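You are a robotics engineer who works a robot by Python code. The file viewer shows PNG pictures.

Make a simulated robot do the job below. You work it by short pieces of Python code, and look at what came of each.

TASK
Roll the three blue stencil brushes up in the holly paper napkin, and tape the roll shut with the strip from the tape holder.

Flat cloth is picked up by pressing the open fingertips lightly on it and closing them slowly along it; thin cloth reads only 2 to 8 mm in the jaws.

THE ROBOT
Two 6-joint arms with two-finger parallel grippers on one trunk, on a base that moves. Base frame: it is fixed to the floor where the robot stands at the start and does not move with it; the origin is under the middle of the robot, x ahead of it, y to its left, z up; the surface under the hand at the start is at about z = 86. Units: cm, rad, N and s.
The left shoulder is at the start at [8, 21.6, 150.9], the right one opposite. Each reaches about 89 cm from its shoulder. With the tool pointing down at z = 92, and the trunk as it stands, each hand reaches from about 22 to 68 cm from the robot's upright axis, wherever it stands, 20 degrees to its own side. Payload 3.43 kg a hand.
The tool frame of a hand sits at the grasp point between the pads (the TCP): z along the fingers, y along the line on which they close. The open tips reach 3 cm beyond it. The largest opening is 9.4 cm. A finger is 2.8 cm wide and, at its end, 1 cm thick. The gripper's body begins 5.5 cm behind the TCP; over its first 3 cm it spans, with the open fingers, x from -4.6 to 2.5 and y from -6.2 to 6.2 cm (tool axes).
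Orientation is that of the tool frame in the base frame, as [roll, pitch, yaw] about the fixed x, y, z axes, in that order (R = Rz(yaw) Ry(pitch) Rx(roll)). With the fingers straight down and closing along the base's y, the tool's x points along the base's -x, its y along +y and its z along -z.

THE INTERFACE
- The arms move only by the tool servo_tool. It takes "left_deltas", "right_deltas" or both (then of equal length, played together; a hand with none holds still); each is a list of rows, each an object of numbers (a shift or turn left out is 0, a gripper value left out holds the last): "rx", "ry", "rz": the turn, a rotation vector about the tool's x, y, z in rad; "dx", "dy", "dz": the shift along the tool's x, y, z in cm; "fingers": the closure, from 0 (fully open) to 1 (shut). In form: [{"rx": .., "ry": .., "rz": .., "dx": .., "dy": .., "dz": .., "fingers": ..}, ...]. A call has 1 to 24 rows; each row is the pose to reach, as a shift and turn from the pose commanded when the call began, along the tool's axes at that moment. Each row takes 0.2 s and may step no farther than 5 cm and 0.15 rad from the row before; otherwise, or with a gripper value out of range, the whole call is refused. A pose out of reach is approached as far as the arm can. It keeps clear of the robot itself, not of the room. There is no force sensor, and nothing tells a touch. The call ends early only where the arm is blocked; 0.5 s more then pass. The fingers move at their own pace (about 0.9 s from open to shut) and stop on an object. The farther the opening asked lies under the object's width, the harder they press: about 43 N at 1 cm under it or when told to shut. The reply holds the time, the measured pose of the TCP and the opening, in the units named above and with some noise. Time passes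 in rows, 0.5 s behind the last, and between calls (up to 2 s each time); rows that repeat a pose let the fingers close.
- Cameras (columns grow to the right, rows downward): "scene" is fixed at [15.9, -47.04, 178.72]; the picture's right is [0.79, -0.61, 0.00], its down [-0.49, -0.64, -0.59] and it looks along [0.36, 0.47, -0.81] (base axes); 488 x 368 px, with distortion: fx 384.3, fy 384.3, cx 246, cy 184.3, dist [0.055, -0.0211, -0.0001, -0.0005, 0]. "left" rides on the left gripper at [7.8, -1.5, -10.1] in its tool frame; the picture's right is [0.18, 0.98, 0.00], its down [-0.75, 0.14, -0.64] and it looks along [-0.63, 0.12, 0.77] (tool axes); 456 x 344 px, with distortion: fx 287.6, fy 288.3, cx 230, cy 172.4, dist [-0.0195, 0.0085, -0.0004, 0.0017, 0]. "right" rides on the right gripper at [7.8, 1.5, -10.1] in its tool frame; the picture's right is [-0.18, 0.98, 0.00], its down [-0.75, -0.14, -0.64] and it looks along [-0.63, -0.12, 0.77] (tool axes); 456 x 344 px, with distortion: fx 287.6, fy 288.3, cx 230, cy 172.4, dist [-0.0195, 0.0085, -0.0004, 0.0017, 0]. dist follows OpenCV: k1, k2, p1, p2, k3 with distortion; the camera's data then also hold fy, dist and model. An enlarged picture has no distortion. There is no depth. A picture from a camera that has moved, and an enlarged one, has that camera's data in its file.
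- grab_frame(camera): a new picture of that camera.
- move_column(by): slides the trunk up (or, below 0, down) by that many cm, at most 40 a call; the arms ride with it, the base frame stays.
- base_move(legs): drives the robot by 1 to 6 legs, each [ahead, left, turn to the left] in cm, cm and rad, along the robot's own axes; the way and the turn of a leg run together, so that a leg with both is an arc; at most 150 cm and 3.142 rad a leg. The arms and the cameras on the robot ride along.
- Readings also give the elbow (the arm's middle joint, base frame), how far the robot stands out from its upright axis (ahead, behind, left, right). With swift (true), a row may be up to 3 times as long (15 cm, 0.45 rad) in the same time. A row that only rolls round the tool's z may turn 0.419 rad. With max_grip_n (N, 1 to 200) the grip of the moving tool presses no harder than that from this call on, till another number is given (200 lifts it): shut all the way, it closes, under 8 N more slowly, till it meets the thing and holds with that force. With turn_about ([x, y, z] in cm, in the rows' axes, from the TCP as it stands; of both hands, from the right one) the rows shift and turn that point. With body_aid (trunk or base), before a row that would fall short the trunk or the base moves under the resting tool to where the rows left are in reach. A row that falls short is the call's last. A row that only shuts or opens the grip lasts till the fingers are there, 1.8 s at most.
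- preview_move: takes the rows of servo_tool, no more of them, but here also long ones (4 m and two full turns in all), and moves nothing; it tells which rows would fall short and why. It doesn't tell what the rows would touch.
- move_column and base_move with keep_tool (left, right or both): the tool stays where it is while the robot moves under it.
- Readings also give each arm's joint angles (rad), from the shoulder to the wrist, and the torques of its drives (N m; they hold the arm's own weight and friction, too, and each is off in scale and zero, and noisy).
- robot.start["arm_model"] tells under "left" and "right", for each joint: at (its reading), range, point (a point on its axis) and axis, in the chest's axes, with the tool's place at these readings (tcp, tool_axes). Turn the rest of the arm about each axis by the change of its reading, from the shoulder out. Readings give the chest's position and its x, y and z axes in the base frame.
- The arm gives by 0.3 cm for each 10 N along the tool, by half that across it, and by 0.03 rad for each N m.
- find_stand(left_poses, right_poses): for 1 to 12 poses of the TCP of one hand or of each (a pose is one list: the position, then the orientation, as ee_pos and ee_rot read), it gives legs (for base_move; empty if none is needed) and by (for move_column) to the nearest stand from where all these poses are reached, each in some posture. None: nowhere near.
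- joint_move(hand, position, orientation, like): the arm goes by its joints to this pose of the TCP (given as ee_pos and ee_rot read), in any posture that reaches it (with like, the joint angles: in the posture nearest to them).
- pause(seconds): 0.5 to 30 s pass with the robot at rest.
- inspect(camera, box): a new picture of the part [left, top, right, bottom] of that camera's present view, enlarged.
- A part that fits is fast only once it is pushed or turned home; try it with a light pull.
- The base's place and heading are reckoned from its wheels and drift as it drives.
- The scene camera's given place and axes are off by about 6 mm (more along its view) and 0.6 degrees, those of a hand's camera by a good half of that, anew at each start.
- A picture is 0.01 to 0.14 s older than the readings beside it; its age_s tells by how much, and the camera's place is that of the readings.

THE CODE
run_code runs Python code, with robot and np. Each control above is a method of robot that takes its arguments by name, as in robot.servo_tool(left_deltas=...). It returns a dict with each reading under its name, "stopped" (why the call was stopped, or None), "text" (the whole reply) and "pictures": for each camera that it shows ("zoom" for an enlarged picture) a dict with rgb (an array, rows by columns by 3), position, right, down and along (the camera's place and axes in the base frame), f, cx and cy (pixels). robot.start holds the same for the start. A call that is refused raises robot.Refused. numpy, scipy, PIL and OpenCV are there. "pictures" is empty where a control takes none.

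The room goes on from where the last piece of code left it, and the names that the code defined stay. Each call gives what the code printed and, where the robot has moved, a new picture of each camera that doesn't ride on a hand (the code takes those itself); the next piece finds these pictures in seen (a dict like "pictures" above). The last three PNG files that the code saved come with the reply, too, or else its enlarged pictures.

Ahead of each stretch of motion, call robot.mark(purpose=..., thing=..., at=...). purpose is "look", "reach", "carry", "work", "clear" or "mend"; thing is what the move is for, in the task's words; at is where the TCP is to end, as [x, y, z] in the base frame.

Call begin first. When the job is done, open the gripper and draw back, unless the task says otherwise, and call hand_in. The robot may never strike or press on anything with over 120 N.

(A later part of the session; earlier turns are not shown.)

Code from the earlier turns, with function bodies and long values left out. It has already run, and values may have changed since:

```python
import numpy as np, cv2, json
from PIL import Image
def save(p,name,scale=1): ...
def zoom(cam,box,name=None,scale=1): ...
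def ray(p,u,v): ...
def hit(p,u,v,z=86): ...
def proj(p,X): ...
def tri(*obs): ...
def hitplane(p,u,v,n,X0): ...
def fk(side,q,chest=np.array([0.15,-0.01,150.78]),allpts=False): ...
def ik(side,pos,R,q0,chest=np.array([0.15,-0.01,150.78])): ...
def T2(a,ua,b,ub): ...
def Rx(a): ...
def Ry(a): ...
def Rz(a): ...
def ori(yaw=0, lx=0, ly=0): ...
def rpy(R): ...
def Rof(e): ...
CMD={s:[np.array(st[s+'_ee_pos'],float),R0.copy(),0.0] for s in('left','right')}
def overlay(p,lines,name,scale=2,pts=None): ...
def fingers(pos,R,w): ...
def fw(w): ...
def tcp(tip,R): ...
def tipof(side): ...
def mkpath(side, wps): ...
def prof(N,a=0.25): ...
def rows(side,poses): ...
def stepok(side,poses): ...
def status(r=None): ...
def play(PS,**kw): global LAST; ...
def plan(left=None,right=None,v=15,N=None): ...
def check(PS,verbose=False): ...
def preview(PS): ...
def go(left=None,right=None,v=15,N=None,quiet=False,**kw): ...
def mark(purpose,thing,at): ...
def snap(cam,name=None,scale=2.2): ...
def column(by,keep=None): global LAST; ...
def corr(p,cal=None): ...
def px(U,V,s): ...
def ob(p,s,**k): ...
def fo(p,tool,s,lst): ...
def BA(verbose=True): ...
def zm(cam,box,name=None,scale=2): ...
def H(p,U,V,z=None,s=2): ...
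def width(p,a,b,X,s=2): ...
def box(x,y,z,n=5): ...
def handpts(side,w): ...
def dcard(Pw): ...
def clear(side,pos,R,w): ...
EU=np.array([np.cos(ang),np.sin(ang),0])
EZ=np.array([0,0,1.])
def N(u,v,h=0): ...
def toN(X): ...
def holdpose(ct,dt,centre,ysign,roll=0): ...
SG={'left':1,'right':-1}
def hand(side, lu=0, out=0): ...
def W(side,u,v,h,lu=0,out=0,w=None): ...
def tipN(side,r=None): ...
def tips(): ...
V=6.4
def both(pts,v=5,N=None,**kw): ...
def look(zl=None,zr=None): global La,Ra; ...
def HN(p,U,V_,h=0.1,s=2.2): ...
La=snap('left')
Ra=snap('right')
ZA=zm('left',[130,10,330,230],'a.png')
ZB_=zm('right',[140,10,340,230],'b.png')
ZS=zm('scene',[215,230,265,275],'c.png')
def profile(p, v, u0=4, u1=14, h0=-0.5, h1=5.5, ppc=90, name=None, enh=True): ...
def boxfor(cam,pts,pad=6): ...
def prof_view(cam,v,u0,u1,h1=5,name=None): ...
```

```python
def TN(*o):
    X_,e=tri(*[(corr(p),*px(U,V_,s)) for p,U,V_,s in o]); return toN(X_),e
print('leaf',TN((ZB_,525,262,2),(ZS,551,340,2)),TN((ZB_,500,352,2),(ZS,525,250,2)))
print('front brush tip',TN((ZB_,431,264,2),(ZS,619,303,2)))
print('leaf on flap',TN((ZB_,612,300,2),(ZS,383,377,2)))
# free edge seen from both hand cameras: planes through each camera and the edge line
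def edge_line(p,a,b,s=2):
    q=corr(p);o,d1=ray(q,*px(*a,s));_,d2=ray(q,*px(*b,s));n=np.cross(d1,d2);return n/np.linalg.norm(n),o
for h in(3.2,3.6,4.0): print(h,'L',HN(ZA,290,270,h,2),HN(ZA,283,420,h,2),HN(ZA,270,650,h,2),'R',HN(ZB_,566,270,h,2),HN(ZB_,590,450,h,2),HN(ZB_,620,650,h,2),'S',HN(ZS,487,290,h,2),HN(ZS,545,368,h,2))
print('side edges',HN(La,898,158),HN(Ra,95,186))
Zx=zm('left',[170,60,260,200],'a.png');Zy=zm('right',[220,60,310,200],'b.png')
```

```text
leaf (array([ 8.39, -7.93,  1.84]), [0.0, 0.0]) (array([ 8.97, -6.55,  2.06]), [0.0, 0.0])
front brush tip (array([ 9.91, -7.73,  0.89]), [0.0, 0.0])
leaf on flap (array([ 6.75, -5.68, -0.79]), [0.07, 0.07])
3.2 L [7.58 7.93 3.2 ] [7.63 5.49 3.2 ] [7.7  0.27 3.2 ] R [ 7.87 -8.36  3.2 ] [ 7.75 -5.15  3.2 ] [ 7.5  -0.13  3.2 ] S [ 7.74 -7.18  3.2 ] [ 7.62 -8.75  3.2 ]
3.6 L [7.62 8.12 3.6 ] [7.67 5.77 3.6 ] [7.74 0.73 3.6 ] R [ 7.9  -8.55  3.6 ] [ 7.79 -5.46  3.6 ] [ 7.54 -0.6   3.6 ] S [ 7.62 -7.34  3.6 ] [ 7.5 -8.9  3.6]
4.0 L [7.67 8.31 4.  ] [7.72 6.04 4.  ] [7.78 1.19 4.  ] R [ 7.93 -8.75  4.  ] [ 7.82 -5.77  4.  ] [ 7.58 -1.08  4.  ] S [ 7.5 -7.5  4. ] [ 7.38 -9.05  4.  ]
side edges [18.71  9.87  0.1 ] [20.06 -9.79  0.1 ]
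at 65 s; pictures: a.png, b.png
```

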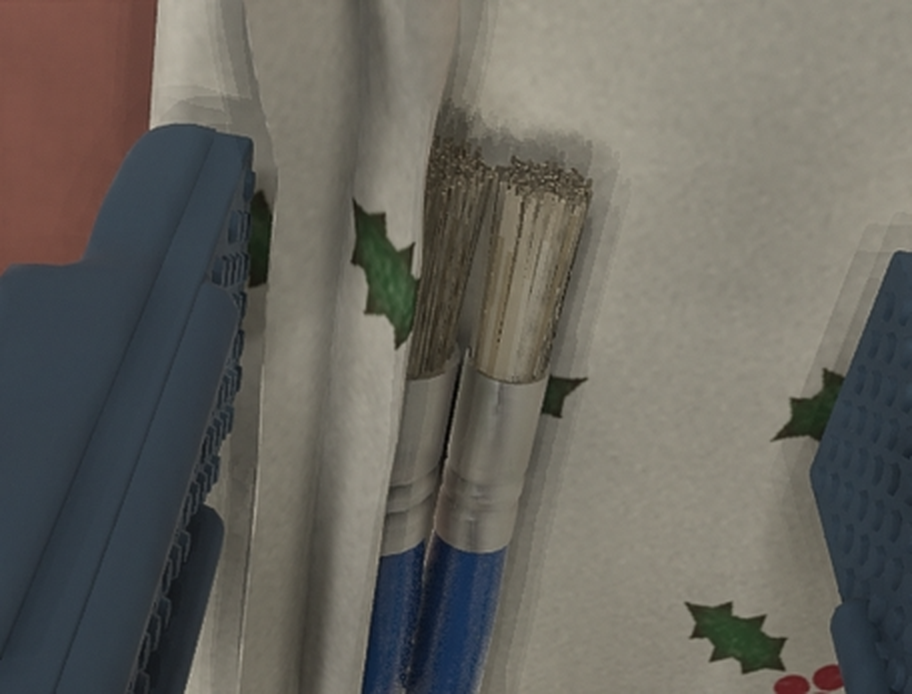

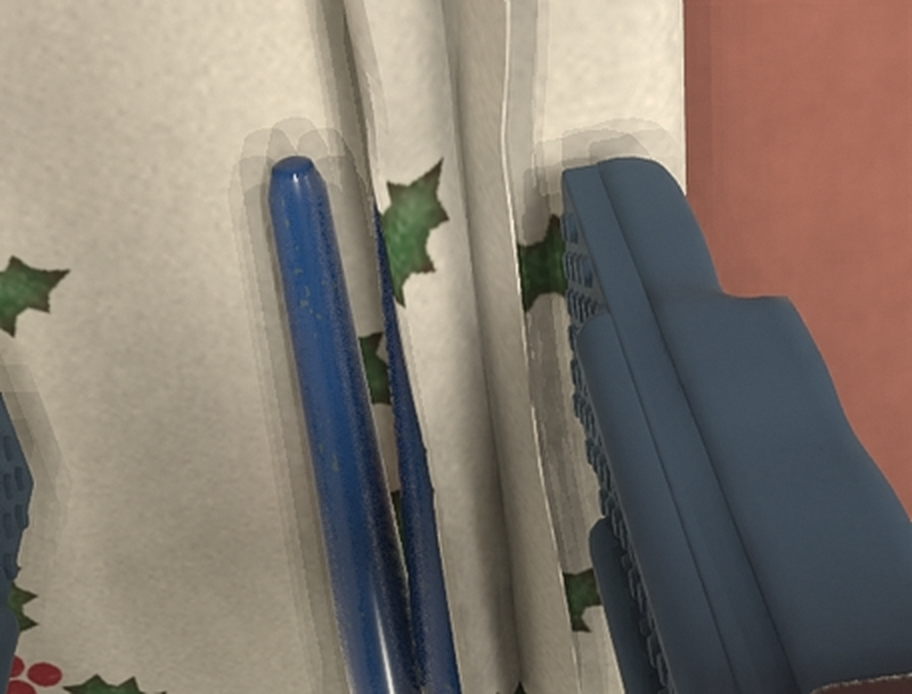

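```python
mark('reach','holly paper napkin',W('left',7.9,V,2.8)[0])
go(left=[W('left',9.2,V,2.85,-3,0,4.0),W('left',7.9,V,2.8,-6,0,1.8)],right=[W('right',9.2,V,2.55,-3,0,4.0),W('right',8.0,V,2.4,-6,0,1.8)],N=5,quiet=True)
tips(); La=snap('left');Ra=snap('right');ZA=zm('left',[170,20,310,150],'a.png');ZB_=zm('right',[160,20,300,150],'b.png')
```

```text
left tip(u,v,h) [7.91 6.39 2.8 ] cmd [7.9 6.4 2.8] w 3.63 tq [ 0.08  7.37 -0.84  7.31 -0.07  0.   -0.05]
right tip(u,v,h) [ 7.9  -6.45  2.42] cmd [ 8.  -6.4  2.4] w 3.6 tq [-0.42  8.64  0.41  7.49 -0.18 -0.01 -0.18]
at 67 s; pictures: scene, a.png, b.png
```

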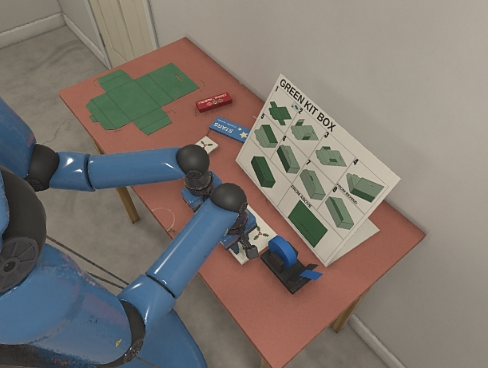

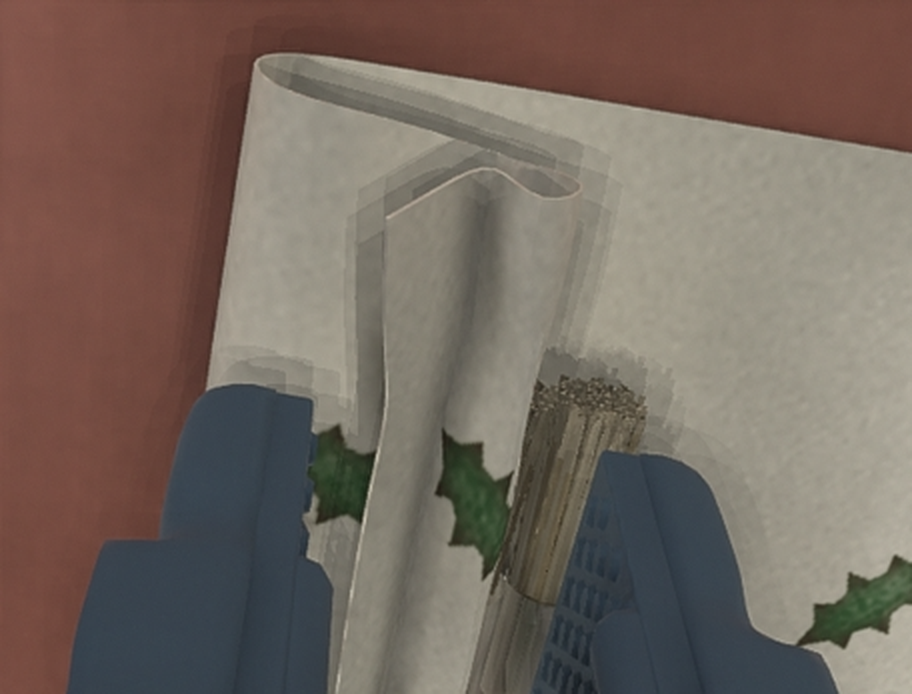

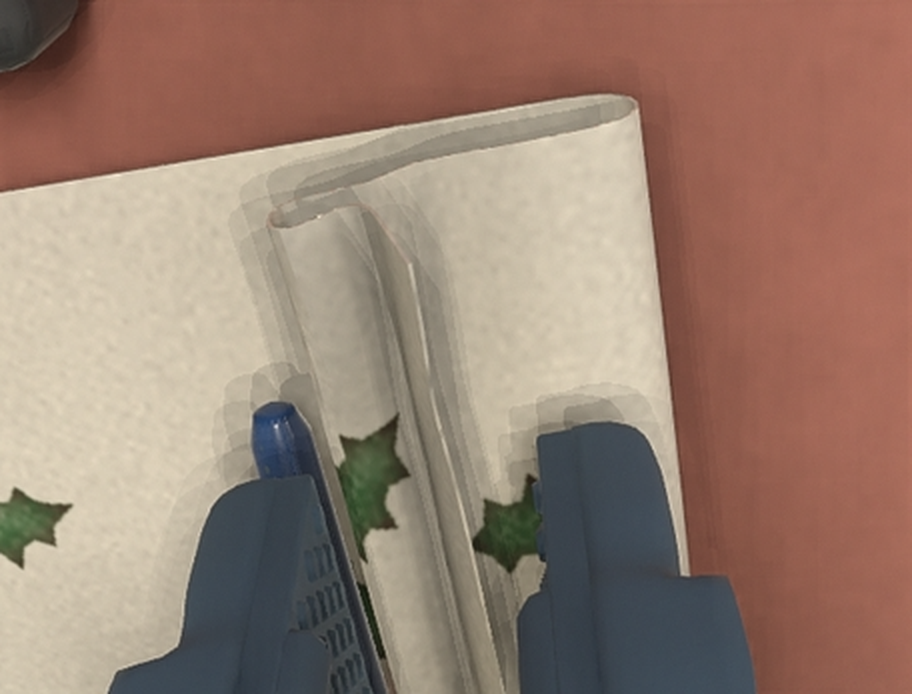

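```python
print(TN((Zx,355,201,2),(ZA,443,430,2)),TN((Zx,400,349,2),(ZA,484,580,2)))
print(TN((Zy,442,159,2),(ZB_,398,413,2)),TN((Zy,402,305,2),(ZB_,363,561,2)))
def grip(left=None,right=None,n=1,**kw):
    return play({s:[(CMD[s][0],CMD[s][1],fw(w) if w>0 else 1.0)]*n for s,w in(('left',left),('right',right)) if w is not None},**kw)
play({'left':[W('left',7.95,V,2.72,-6,0,0)]*5,'right':[W('right',8.1,V,2.32,-6,0,0)]*5},max_grip_n=20)
tips(); ZA=zm('left',[170,20,310,150],'a.png');ZB_=zm('right',[160,20,300,150],'b.png')
```

```text
(array([8.25, 6.89, 1.33]), [0.02, 0.02]) (array([8.9 , 5.52, 1.77]), [0.03, 0.03])
(array([ 8.34, -7.67,  1.21]), [0.01, 0.01]) (array([ 8.97, -6.27,  1.59]), [0.01, 0.01])
left tip(u,v,h) [8.03 6.49 2.76] cmd [7.95 6.4  2.72] w 0.15 tq [ 0.57  7.17 -1.18  7.02 -0.01 -0.03 -0.05]
right tip(u,v,h) [ 8.12 -6.61  2.32] cmd [ 8.1  -6.4   2.32] w 0.19 tq [ 0.02  8.73  0.04  7.13 -0.11  0.04 -0.21]
at 71 s; pictures: scene, a.png, b.png
```

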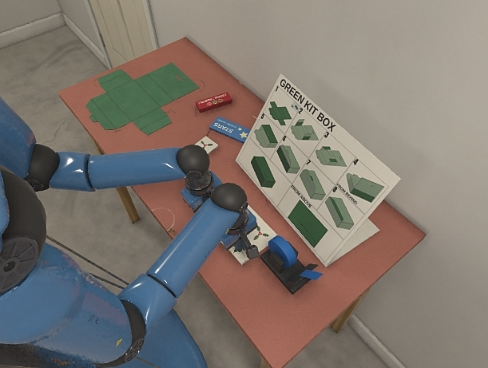

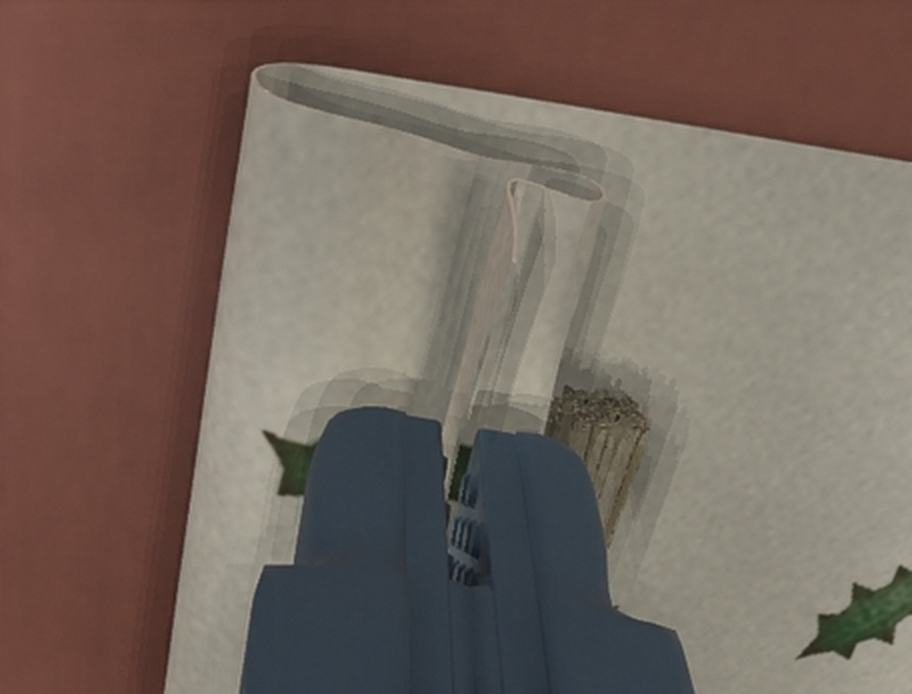

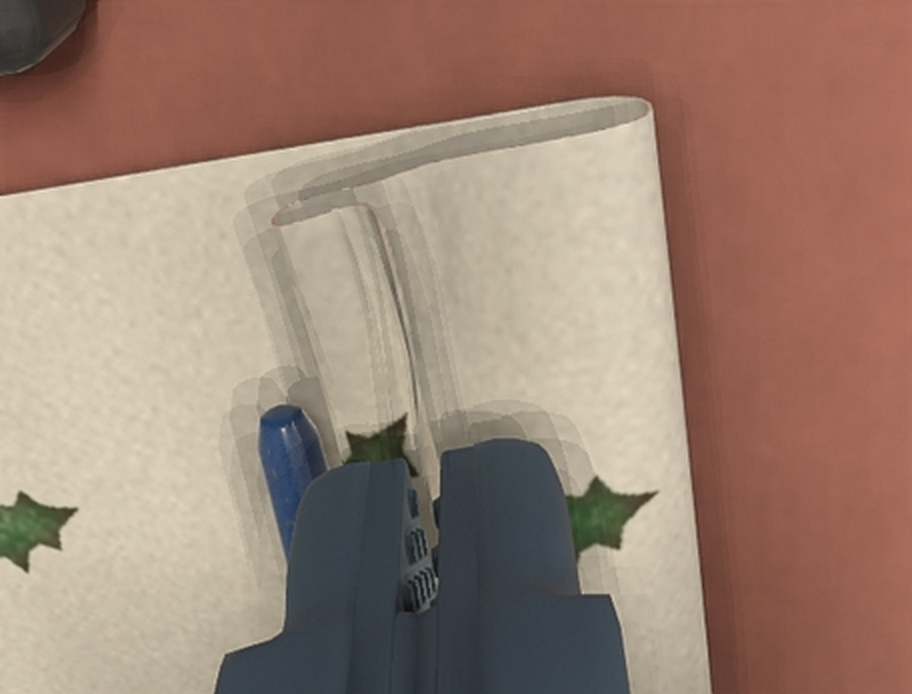

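```python
PS=plan(left=[W('left',8.6,V,4.2,5),W('left',10.2,V,5.3,22)],right=[W('right',8.6,V,4.0,5),W('right',10.2,V,5.2,22)],N=9)
check(PS)
mark('work','holly paper napkin',PS['left'][-1][0])
play(PS); tips()
La=snap('left');Ra=snap('right','c.png')
pa,_=prof_view('left',9.8,4,14,7,'a.png');pb,_=prof_view('right',-10.1,4,14,7,'b.png')
```

```text
left rows 9 ik err 0.0 max|q6| 1.86 max jump 0.09 end q [-0.39  0.4   0.    1.11  0.16 -1.86 -1.14]
right rows 9 ik err 0.0 max|q6| 1.91 max jump 0.08 end q [-0.25  0.34  0.    1.2   0.09 -1.91 -1.33]
left tip(u,v,h) [10.2   6.54  5.39] cmd [10.2  6.4  5.3] w 0.15 tq [ 0.58 11.51 -1.18  6.84  0.33 -0.53 -0.04]
right tip(u,v,h) [10.22 -6.5   5.15] cmd [10.2 -6.4  5.2] w 0.19 tq [-0.61 13.97 -0.23  6.08 -0.07 -0.6  -0.07]
at 80 s; pictures: scene, c.png, a.png, b.png
```

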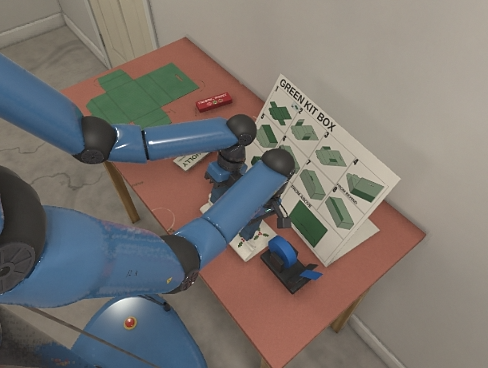

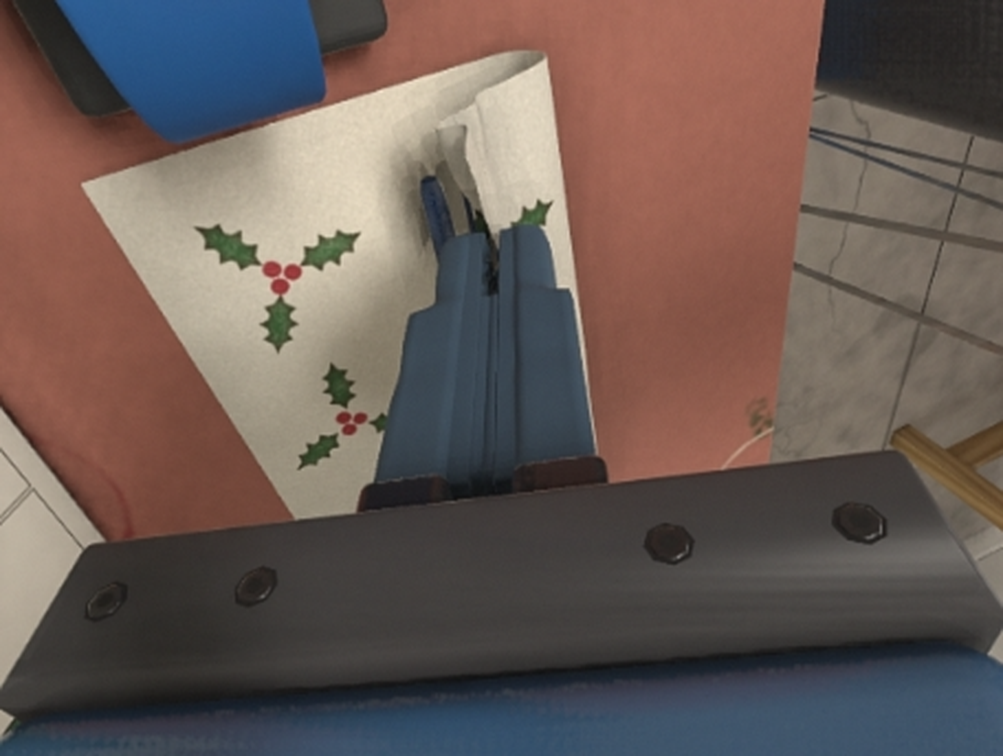

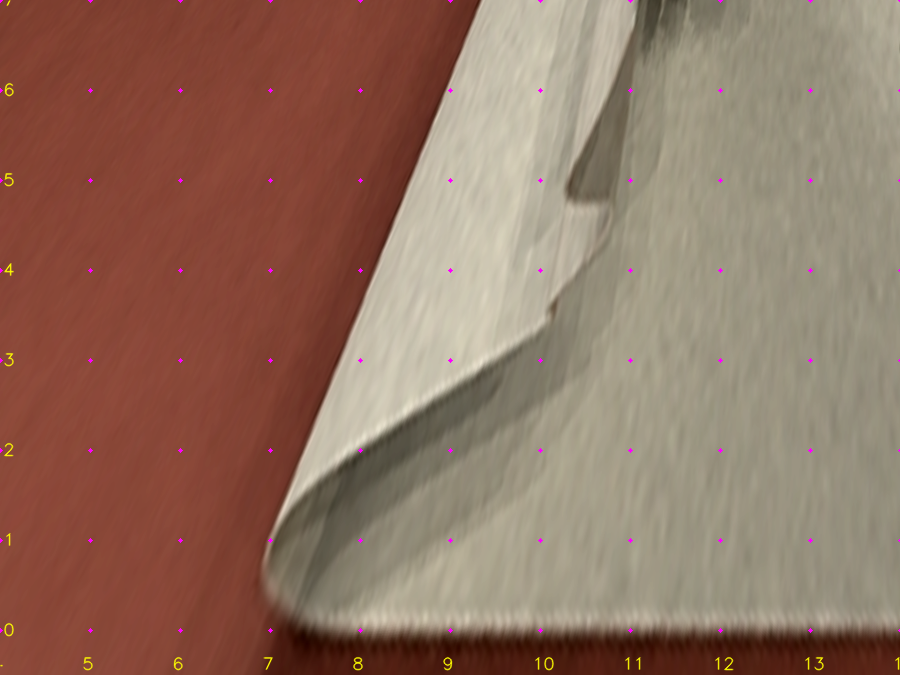

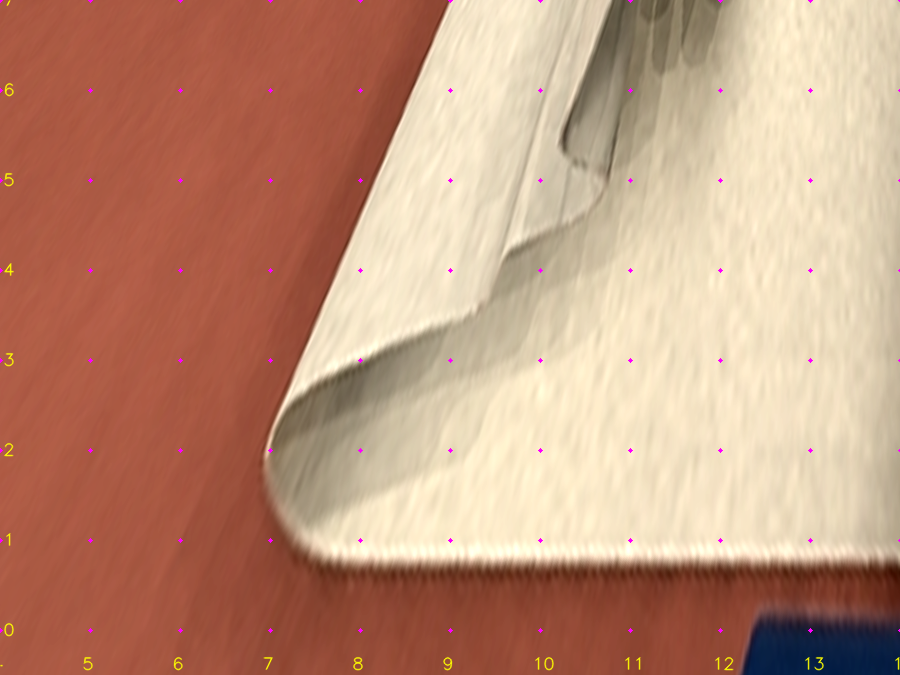

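```python
def WF(side,finger,u,v,h,lu=0,w=3,out=0):
    # pose with the inner end corner of the 'near' or 'far' finger at (u,v,h)
    R=hand(side,lu,out); fwd=R[:,1]*np.sign(R[:,1]@EU)
    c=N(u,SG[side]*v,h)+fwd*(w/2)*(1 if finger=='near' else -1)
    return (tcp(c,R),R,fw(w) if w>0 else 1.0)
def bothF(finger,pts,v=5,N=None,vv=None,**kw):
    PS=plan(*[[WF(s,finger,p[0],vv or V,*p[1:]) for p in pts] for s in('left','right')],v=v,N=N)
    check(PS); r=play(PS,**kw); tips(); return r
mark('work','holly paper napkin',WF('left','near',12.3,V,2.9,0,2.4)[0])
grip(2.4,2.4,max_grip_n=200)
bothF('near',[(10.4,5.0,18,2.4),(11.5,4.3,10,2.4),(12.3,2.9,0,2.4)],N=9)
La=snap('left');Ra=snap('right','c.png')
pa,_=prof_view('left',9.8,5,16,6,'a.png');pb,_=prof_view('right',-10.1,5,16,6,'b.png')
```

```text
left rows 9 ik err 0.0 max|q6| 1.84 max jump 0.04 end q [-0.44  0.24  0.    1.32  0.   -1.56 -1.11]
right rows 9 ik err 0.0 max|q6| 1.9 max jump 0.05 end q [-0.28  0.17  0.    1.41  0.   -1.59 -1.31]
left tip(u,v,h) [13.46  6.42  2.98] cmd [13.5  6.4  2.9] w 2.38 tq [ 0.56 10.25 -1.12  7.84  0.08 -0.03  0.01]
right tip(u,v,h) [13.49 -6.49  2.8 ] cmd [13.5 -6.4  2.9] w 2.39 tq [-0.52 12.16 -0.66  6.94 -0.2   0.01 -0.17]
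at 85 s; pictures: scene, c.png, a.png, b.png
```

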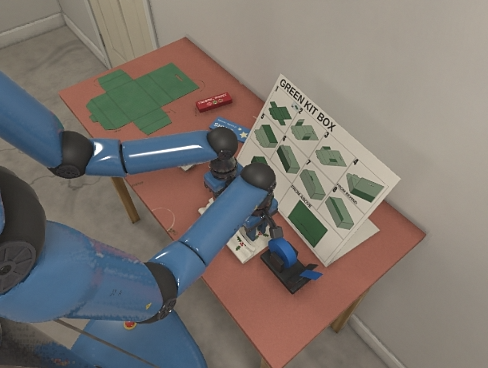

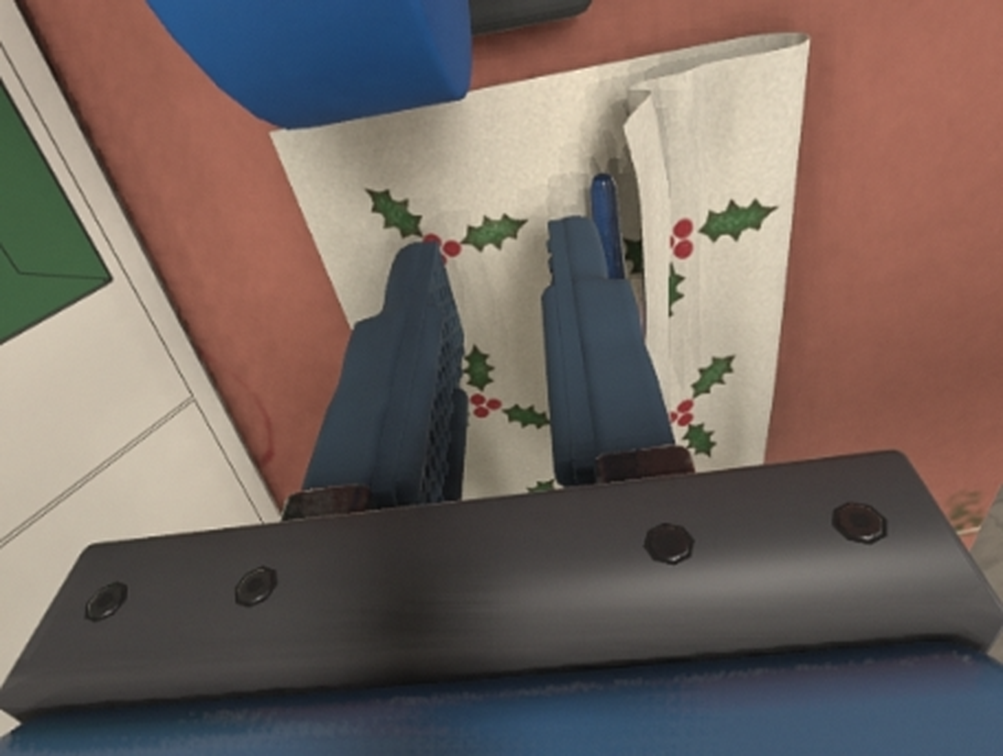

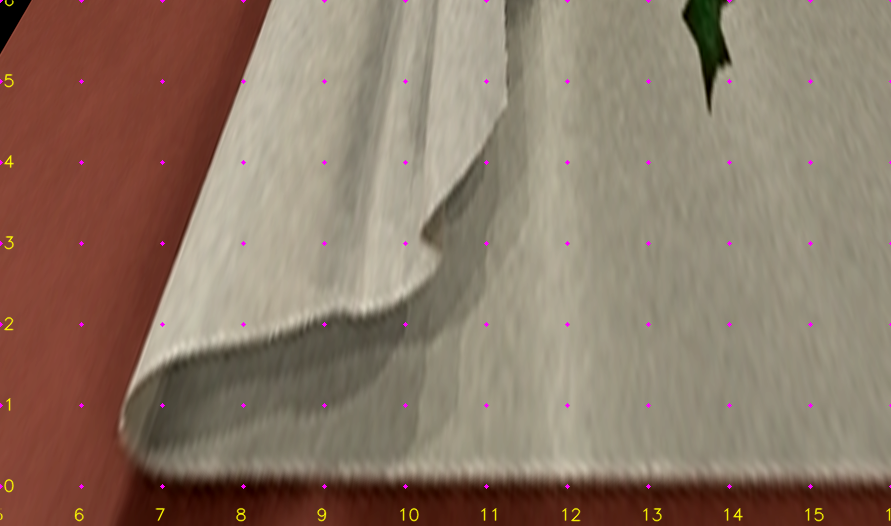

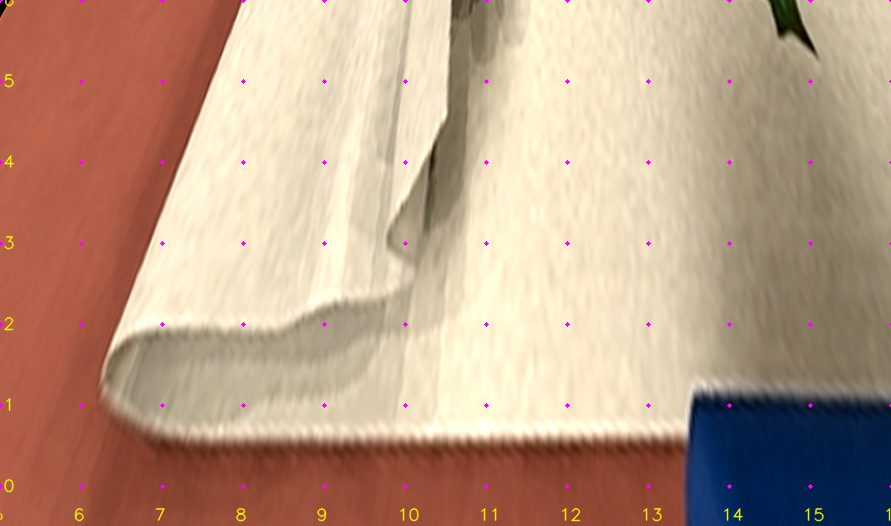

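```python
save(La,'a.png',2.2)
print('thin tip',HN(Ra,603,180,0.8),'far edge',HN(Ra,271,133),HN(Ra,352,325))
ZB_=zm('right',[240,10,380,170],'b.png'); ZS=zm('scene',[215,225,275,275],'c.png')
```

```text
thin tip [10.64 -7.53  0.8 ] far edge [18.53 -9.93  0.1 ] [18.48 -4.07  0.1 ]
at 85 s; pictures: a.png, b.png, c.png
```

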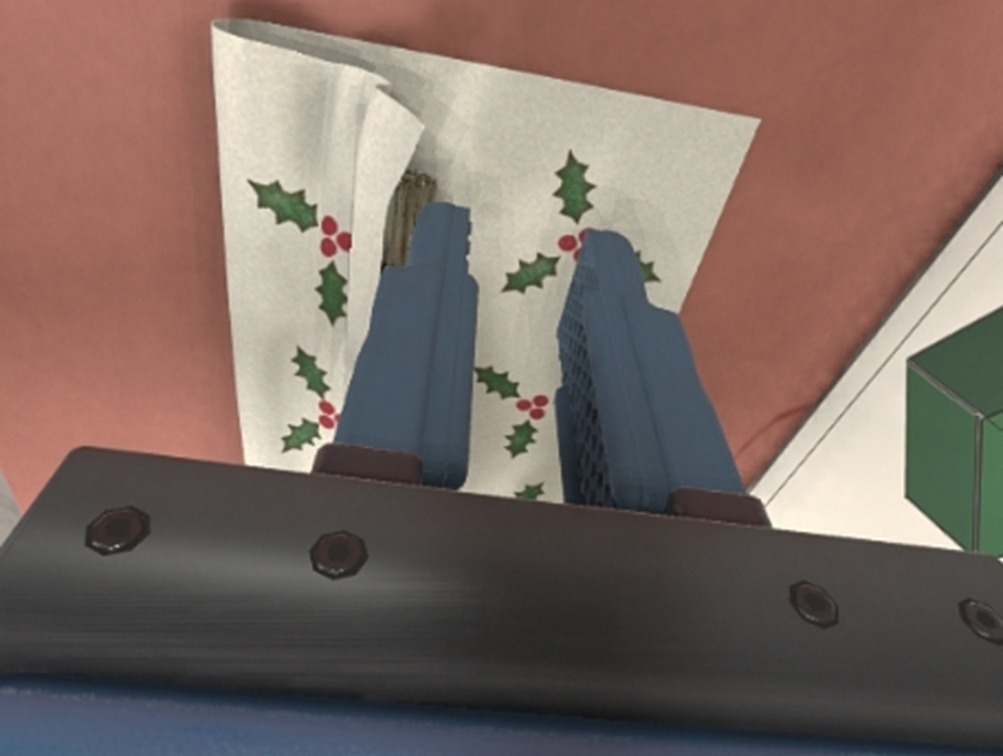

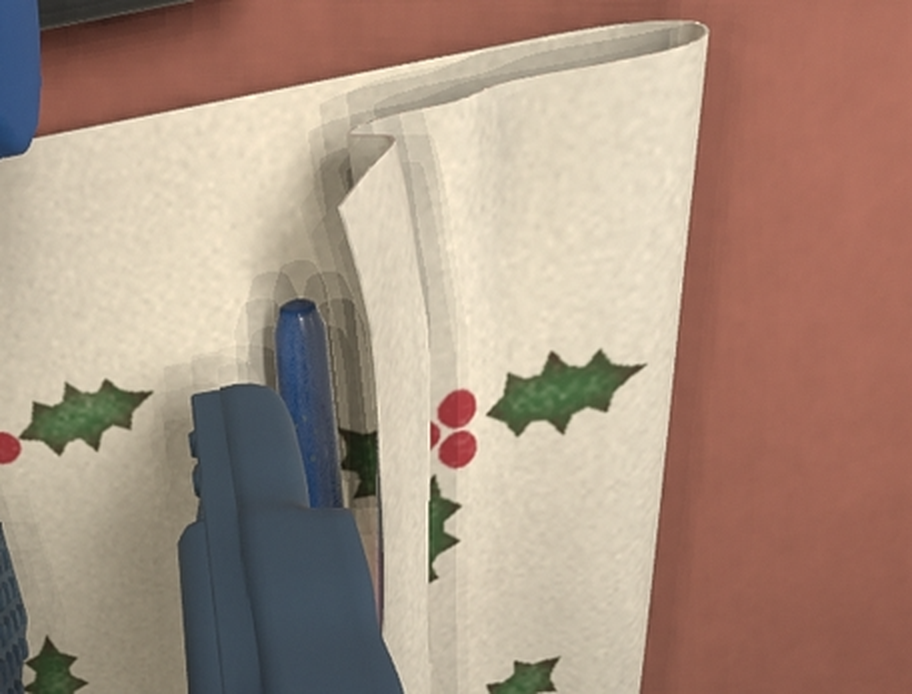

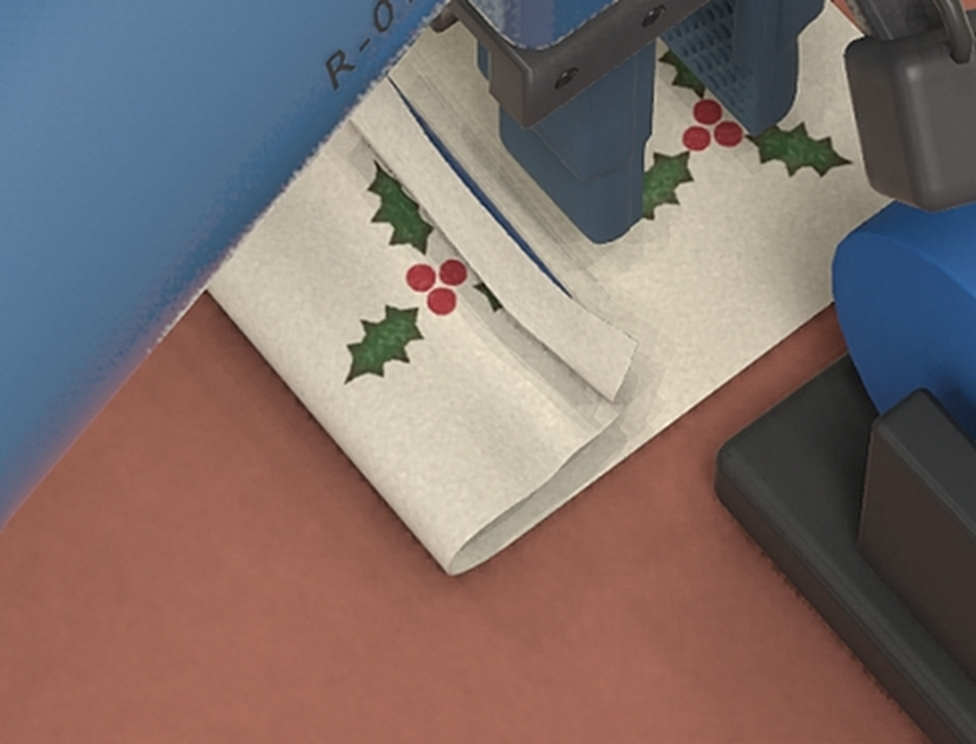

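```python
def both2(finger,pts,dh=(0.12,-0.12),du=(0.1,-0.1),v=5,N=None,vv=None,chk=True,**kw):
    PS=plan(*[[WF(s,finger,p[0]+du[i],vv or V,p[1]+dh[i],*p[2:]) for p in pts] for i,s in enumerate(('left','right'))],v=v,N=N)
    if chk: check(PS)
    r=play(PS,**kw); tips(); return r
def ends(u0,u1,h1=5,vl=9.8,vr=-9.85,c='right'):
    global La,Ra
    La=snap('left');Ra=snap('right');save(La if c=='left' else Ra,'c.png',2.2)
    prof_view('left',vl,u0,u1,h1,'a.png');prof_view('right',vr,u0,u1,h1,'b.png')
mark('work','holly paper napkin',WF('left','far',11.5,V,1.9,10,6)[0])
both2('far',[(14.6,4.6,2,2.8),(12.0,5.3,6,5),(9.4,4.6,10,6),(9.6,3.1,10,6),(10.2,2.3,10,6),(11.4,1.95,10,6)],N=18)
ends(5,15)
```

```text
left rows 18 ik err 0.0 max|q6| 1.81 max jump 0.04 end q [-0.45  0.22  0.    1.33  0.08 -1.71 -1.09]
right rows 18 ik err 0.0 max|q6| 1.83 max jump 0.04 end q [-0.29  0.15  0.    1.42  0.05 -1.73 -1.3 ]
left tip(u,v,h) [8.49 6.43 2.72] cmd [8.55 6.4  2.59] w 6.01 tq [ 0.49  9.43 -0.97  7.54  0.25 -0.46 -0.02]
right tip(u,v,h) [ 8.33 -6.54  2.22] cmd [ 8.35 -6.4   2.35] w 5.97 tq [-0.62 10.93 -0.27  6.64  0.   -0.18 -0.12]
at 89 s; pictures: scene, c.png, a.png, b.png
```

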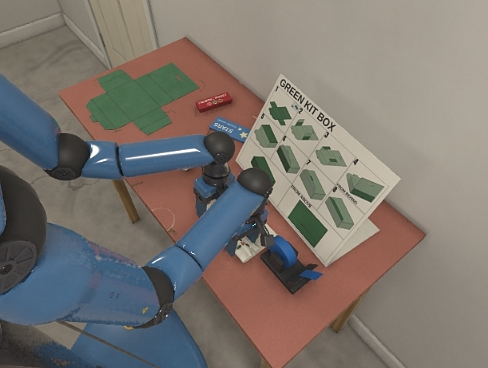

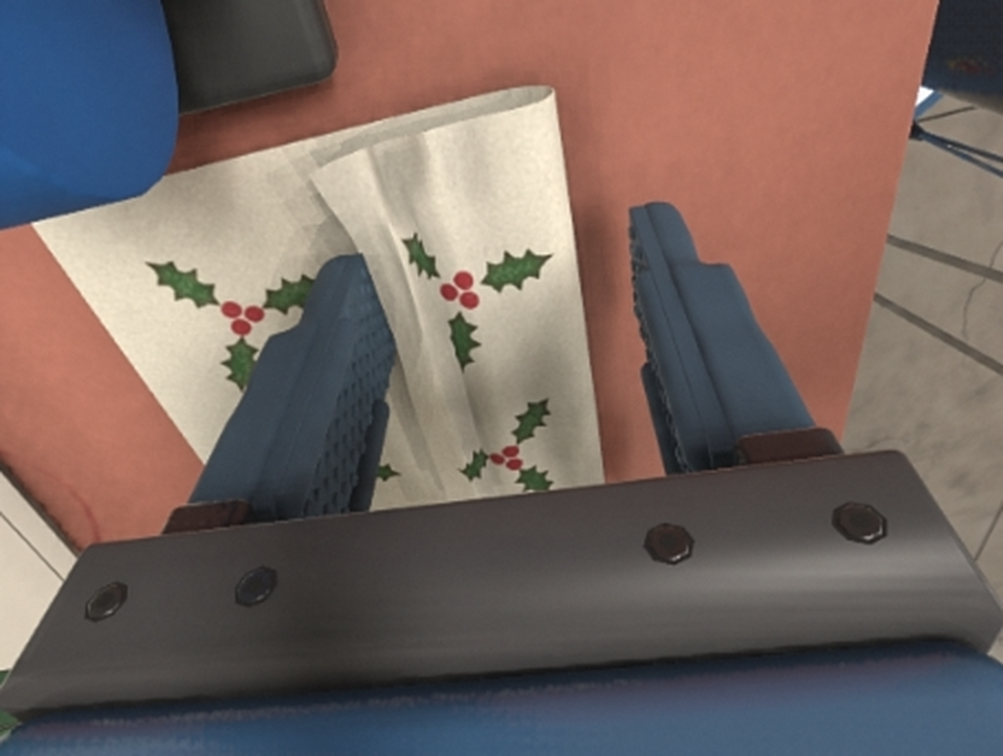

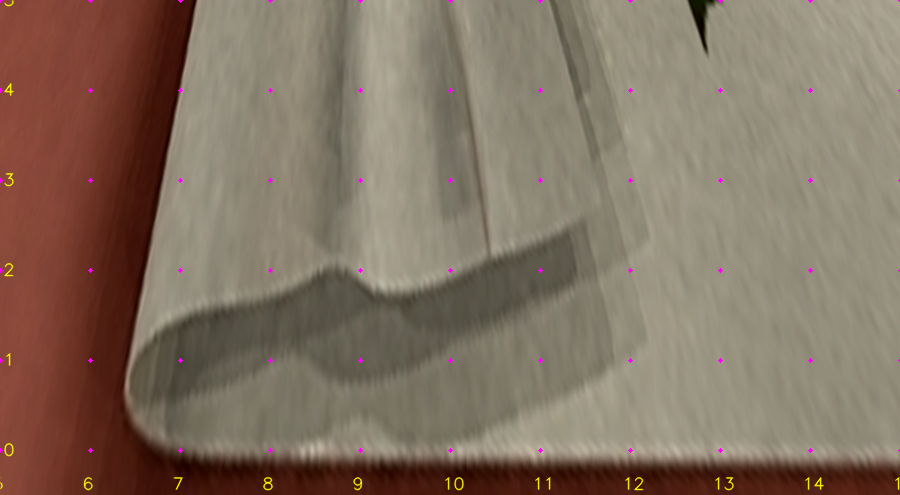

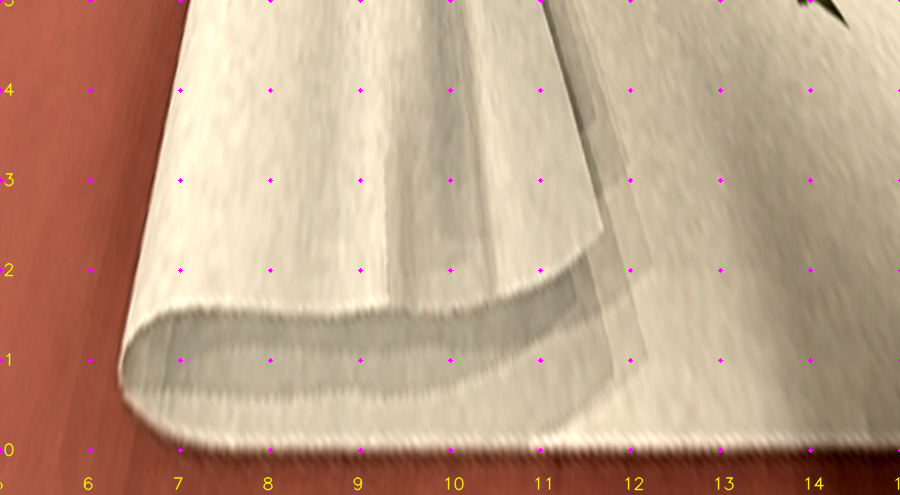

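```python
mark('work','holly paper napkin',WF('left','far',11.7,V,0.55,10,6)[0])
both2('far',[(11.0,3.0,10,6),(9.4,2.9,10,6),(9.3,1.85,10,6),(10.2,1.62,10,6),(11.1,1.40,10,6),(11.75,1.05,10,6),(11.9,0.6,10,6)],dh=(0.02,0.0),N=18)
ends(5,15)
```

```text
left rows 18 ik err 0.0 max|q6| 1.75 max jump 0.02 end q [-0.44  0.24  0.    1.25  0.08 -1.65 -1.1 ]
right rows 18 ik err 0.0 max|q6| 1.78 max jump 0.02 end q [-0.28  0.17  0.    1.36  0.05 -1.69 -1.31]
left tip(u,v,h) [9.   6.38 1.13] cmd [9.05 6.4  1.14] w 6.01 tq [ 0.25 10.14 -1.04  7.28  0.26 -0.32 -0.09]
right tip(u,v,h) [ 8.81 -6.37  1.12] cmd [ 8.85 -6.4   1.12] w 5.97 tq [-0.12 12.79 -0.1   6.39 -0.05 -0.15 -0.21]
at 93 s; pictures: scene, c.png, a.png, b.png
```

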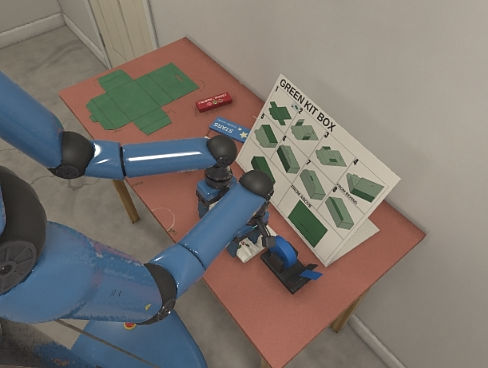

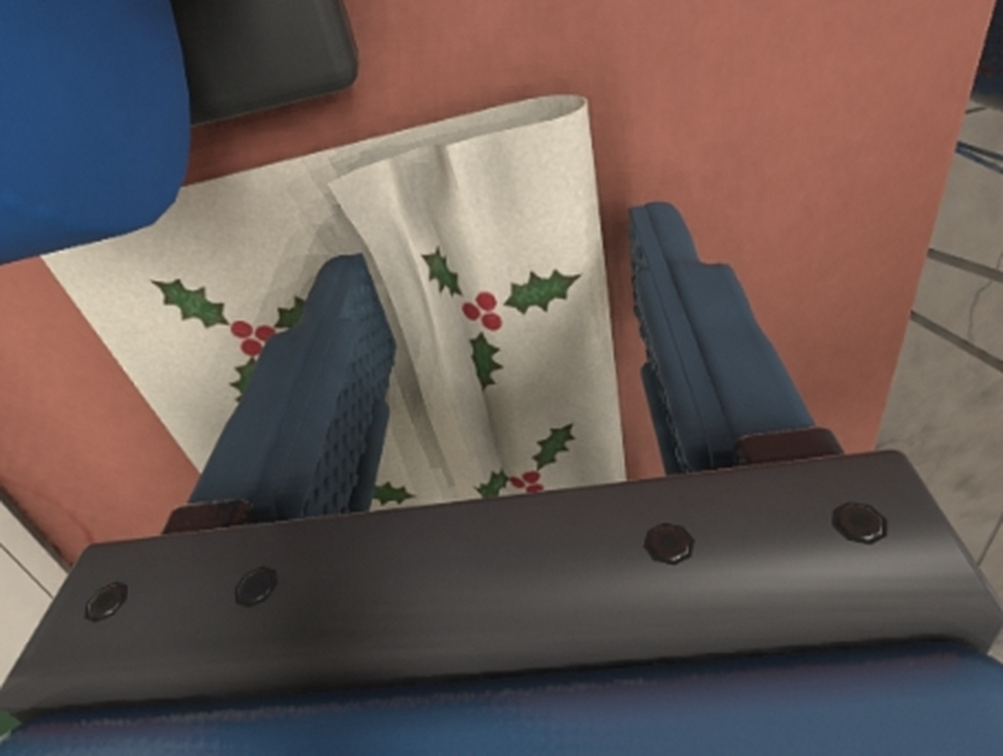

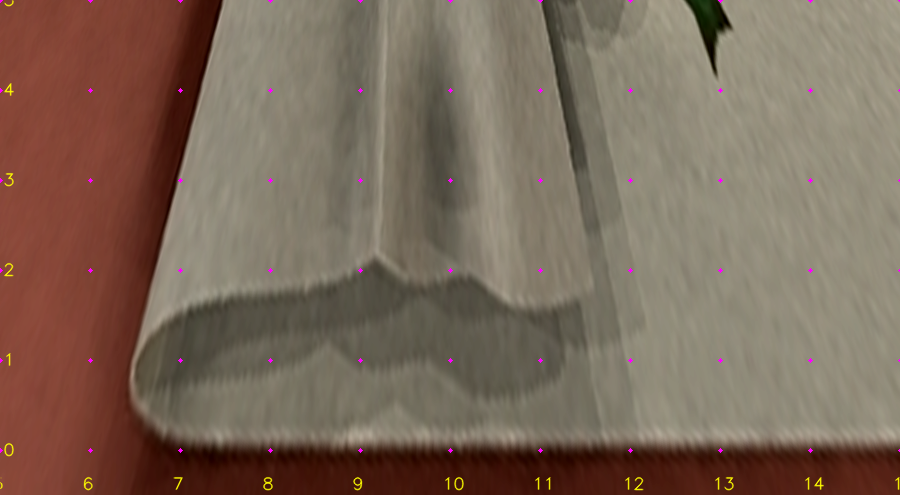

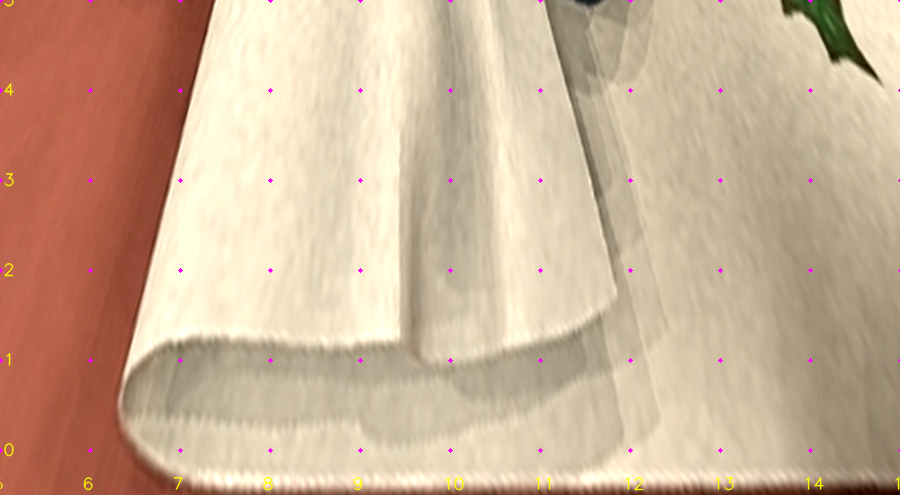

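```python
ZA=zm('left',[130,20,330,230],'a.png');ZB_=zm('right',[120,30,300,230],'b.png'); ZS=zm('scene',[215,230,270,275],'c.png')
print(toN(corr(La)['position']),toN(corr(Ra)['position']))
```

```text
[ 9.72 13.28 13.66] [  9.67 -14.17  14.17]
at 93 s; pictures: a.png, b.png, c.png
```

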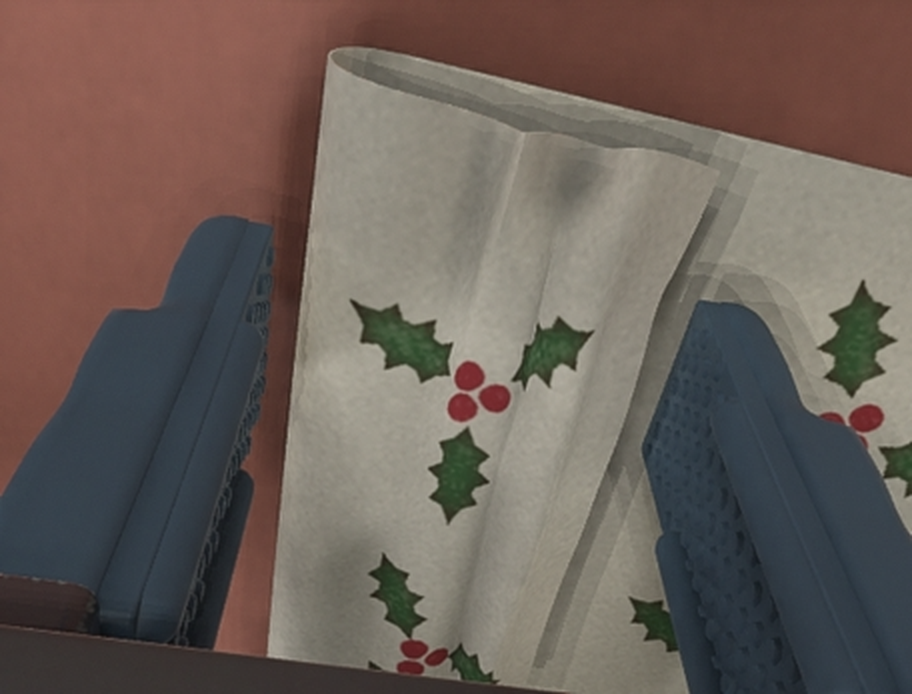

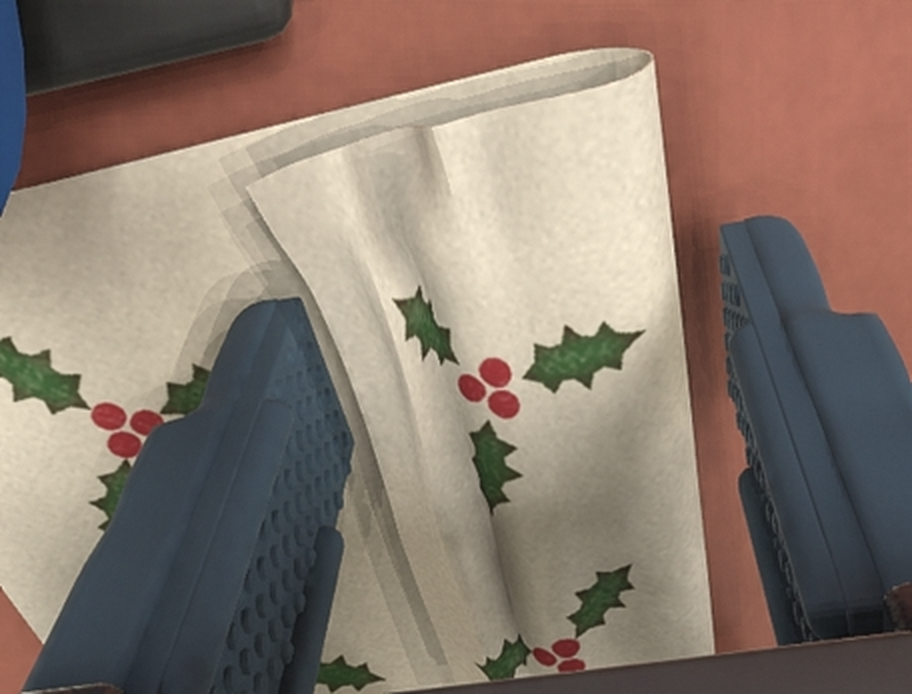

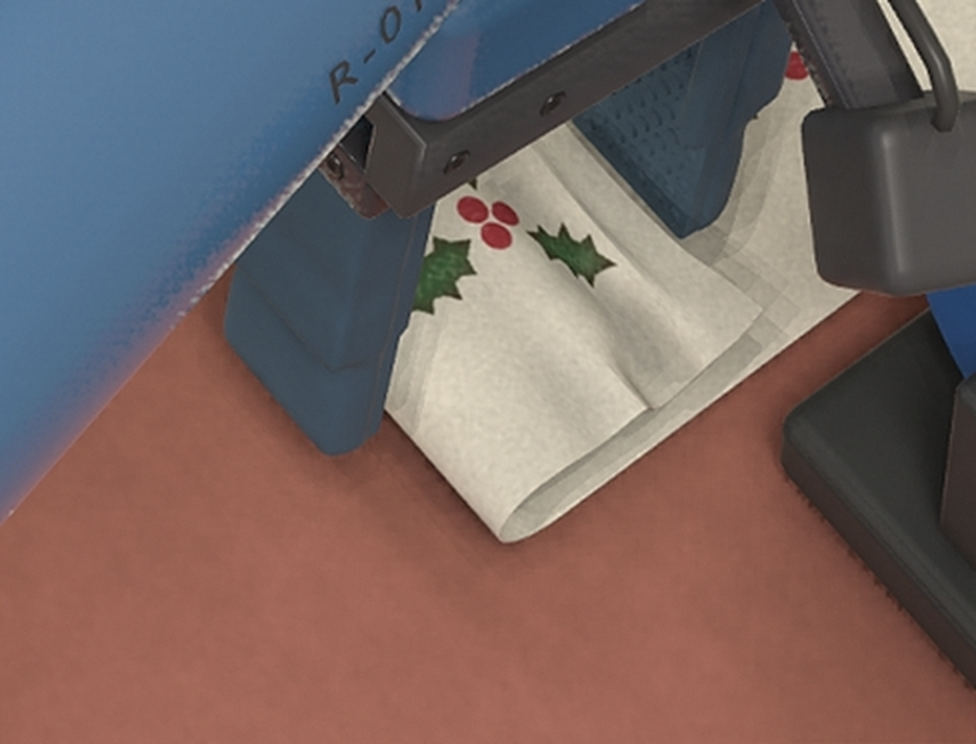

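```python
print('far edge',HN(Ra,42,255),HN(Ra,195,465))
mark('reach','holly paper napkin',W('left',17.6,V,0.5,4)[0])
PS=plan(left=[W('left',9.3,V,3.3,10,0,6),W('left',13.5,V,3.7,7,0,3.2),W('left',17.4,V,2.0,4,0,2.5),W('left',17.7,V,0.55,4,0,2.5)],
        right=[W('right',9.1,V,3.3,10,0,6),W('right',13.4,V,3.7,7,0,3.2),W('right',17.3,V,2.0,4,0,2.5),W('right',17.55,V,0.55,4,0,2.5)],N=11)
check(PS)
for p,R,f in PS['right'][-3:]: print(clear('right',p,R,2.5), (handpts('right',2.5)@R.T+p)[(handpts('right',2.5)@R.T+p)[:,1]<-13.5][:,2].min())
play(PS); tips(); look()
```

```text
far edge [18.62 -9.34  0.1 ] [18.63 -2.45  0.1 ]
left rows 11 ik err 0.0 max|q6| 1.72 max jump 0.07 end q [-0.39  0.44  0.    0.95  0.03 -1.45 -1.16]
right rows 11 ik err 0.0 max|q6| 1.76 max jump 0.07 end q [-0.25  0.36  0.    1.07  0.02 -1.5  -1.35]
(np.float64(4.53), array([ 1.4 , -2.25,  3.  ]), np.float64(1.73)) 99.35107798852151
(np.float64(4.09), array([ 1.4 , -2.25,  3.  ]), np.float64(0.86)) 98.47939096811355
(np.float64(3.99), array([ 1.4 , -2.25,  3.  ]), np.float64(0.39)) 98.01710834111591
left tip(u,v,h) [17.57  6.3   0.62] cmd [17.7   6.4   0.55] w 2.46 tq [ 0.44 12.72 -0.96  6.88  0.2  -0.32 -0.13]
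right tip(u,v,h) [17.58 -6.51  0.57] cmd [17.55 -6.4   0.55] w 2.48 tq [-0.35 14.63 -0.55  6.22 -0.03 -0.16 -0.16]
at 96 s; pictures: scene, a.png, b.png
```

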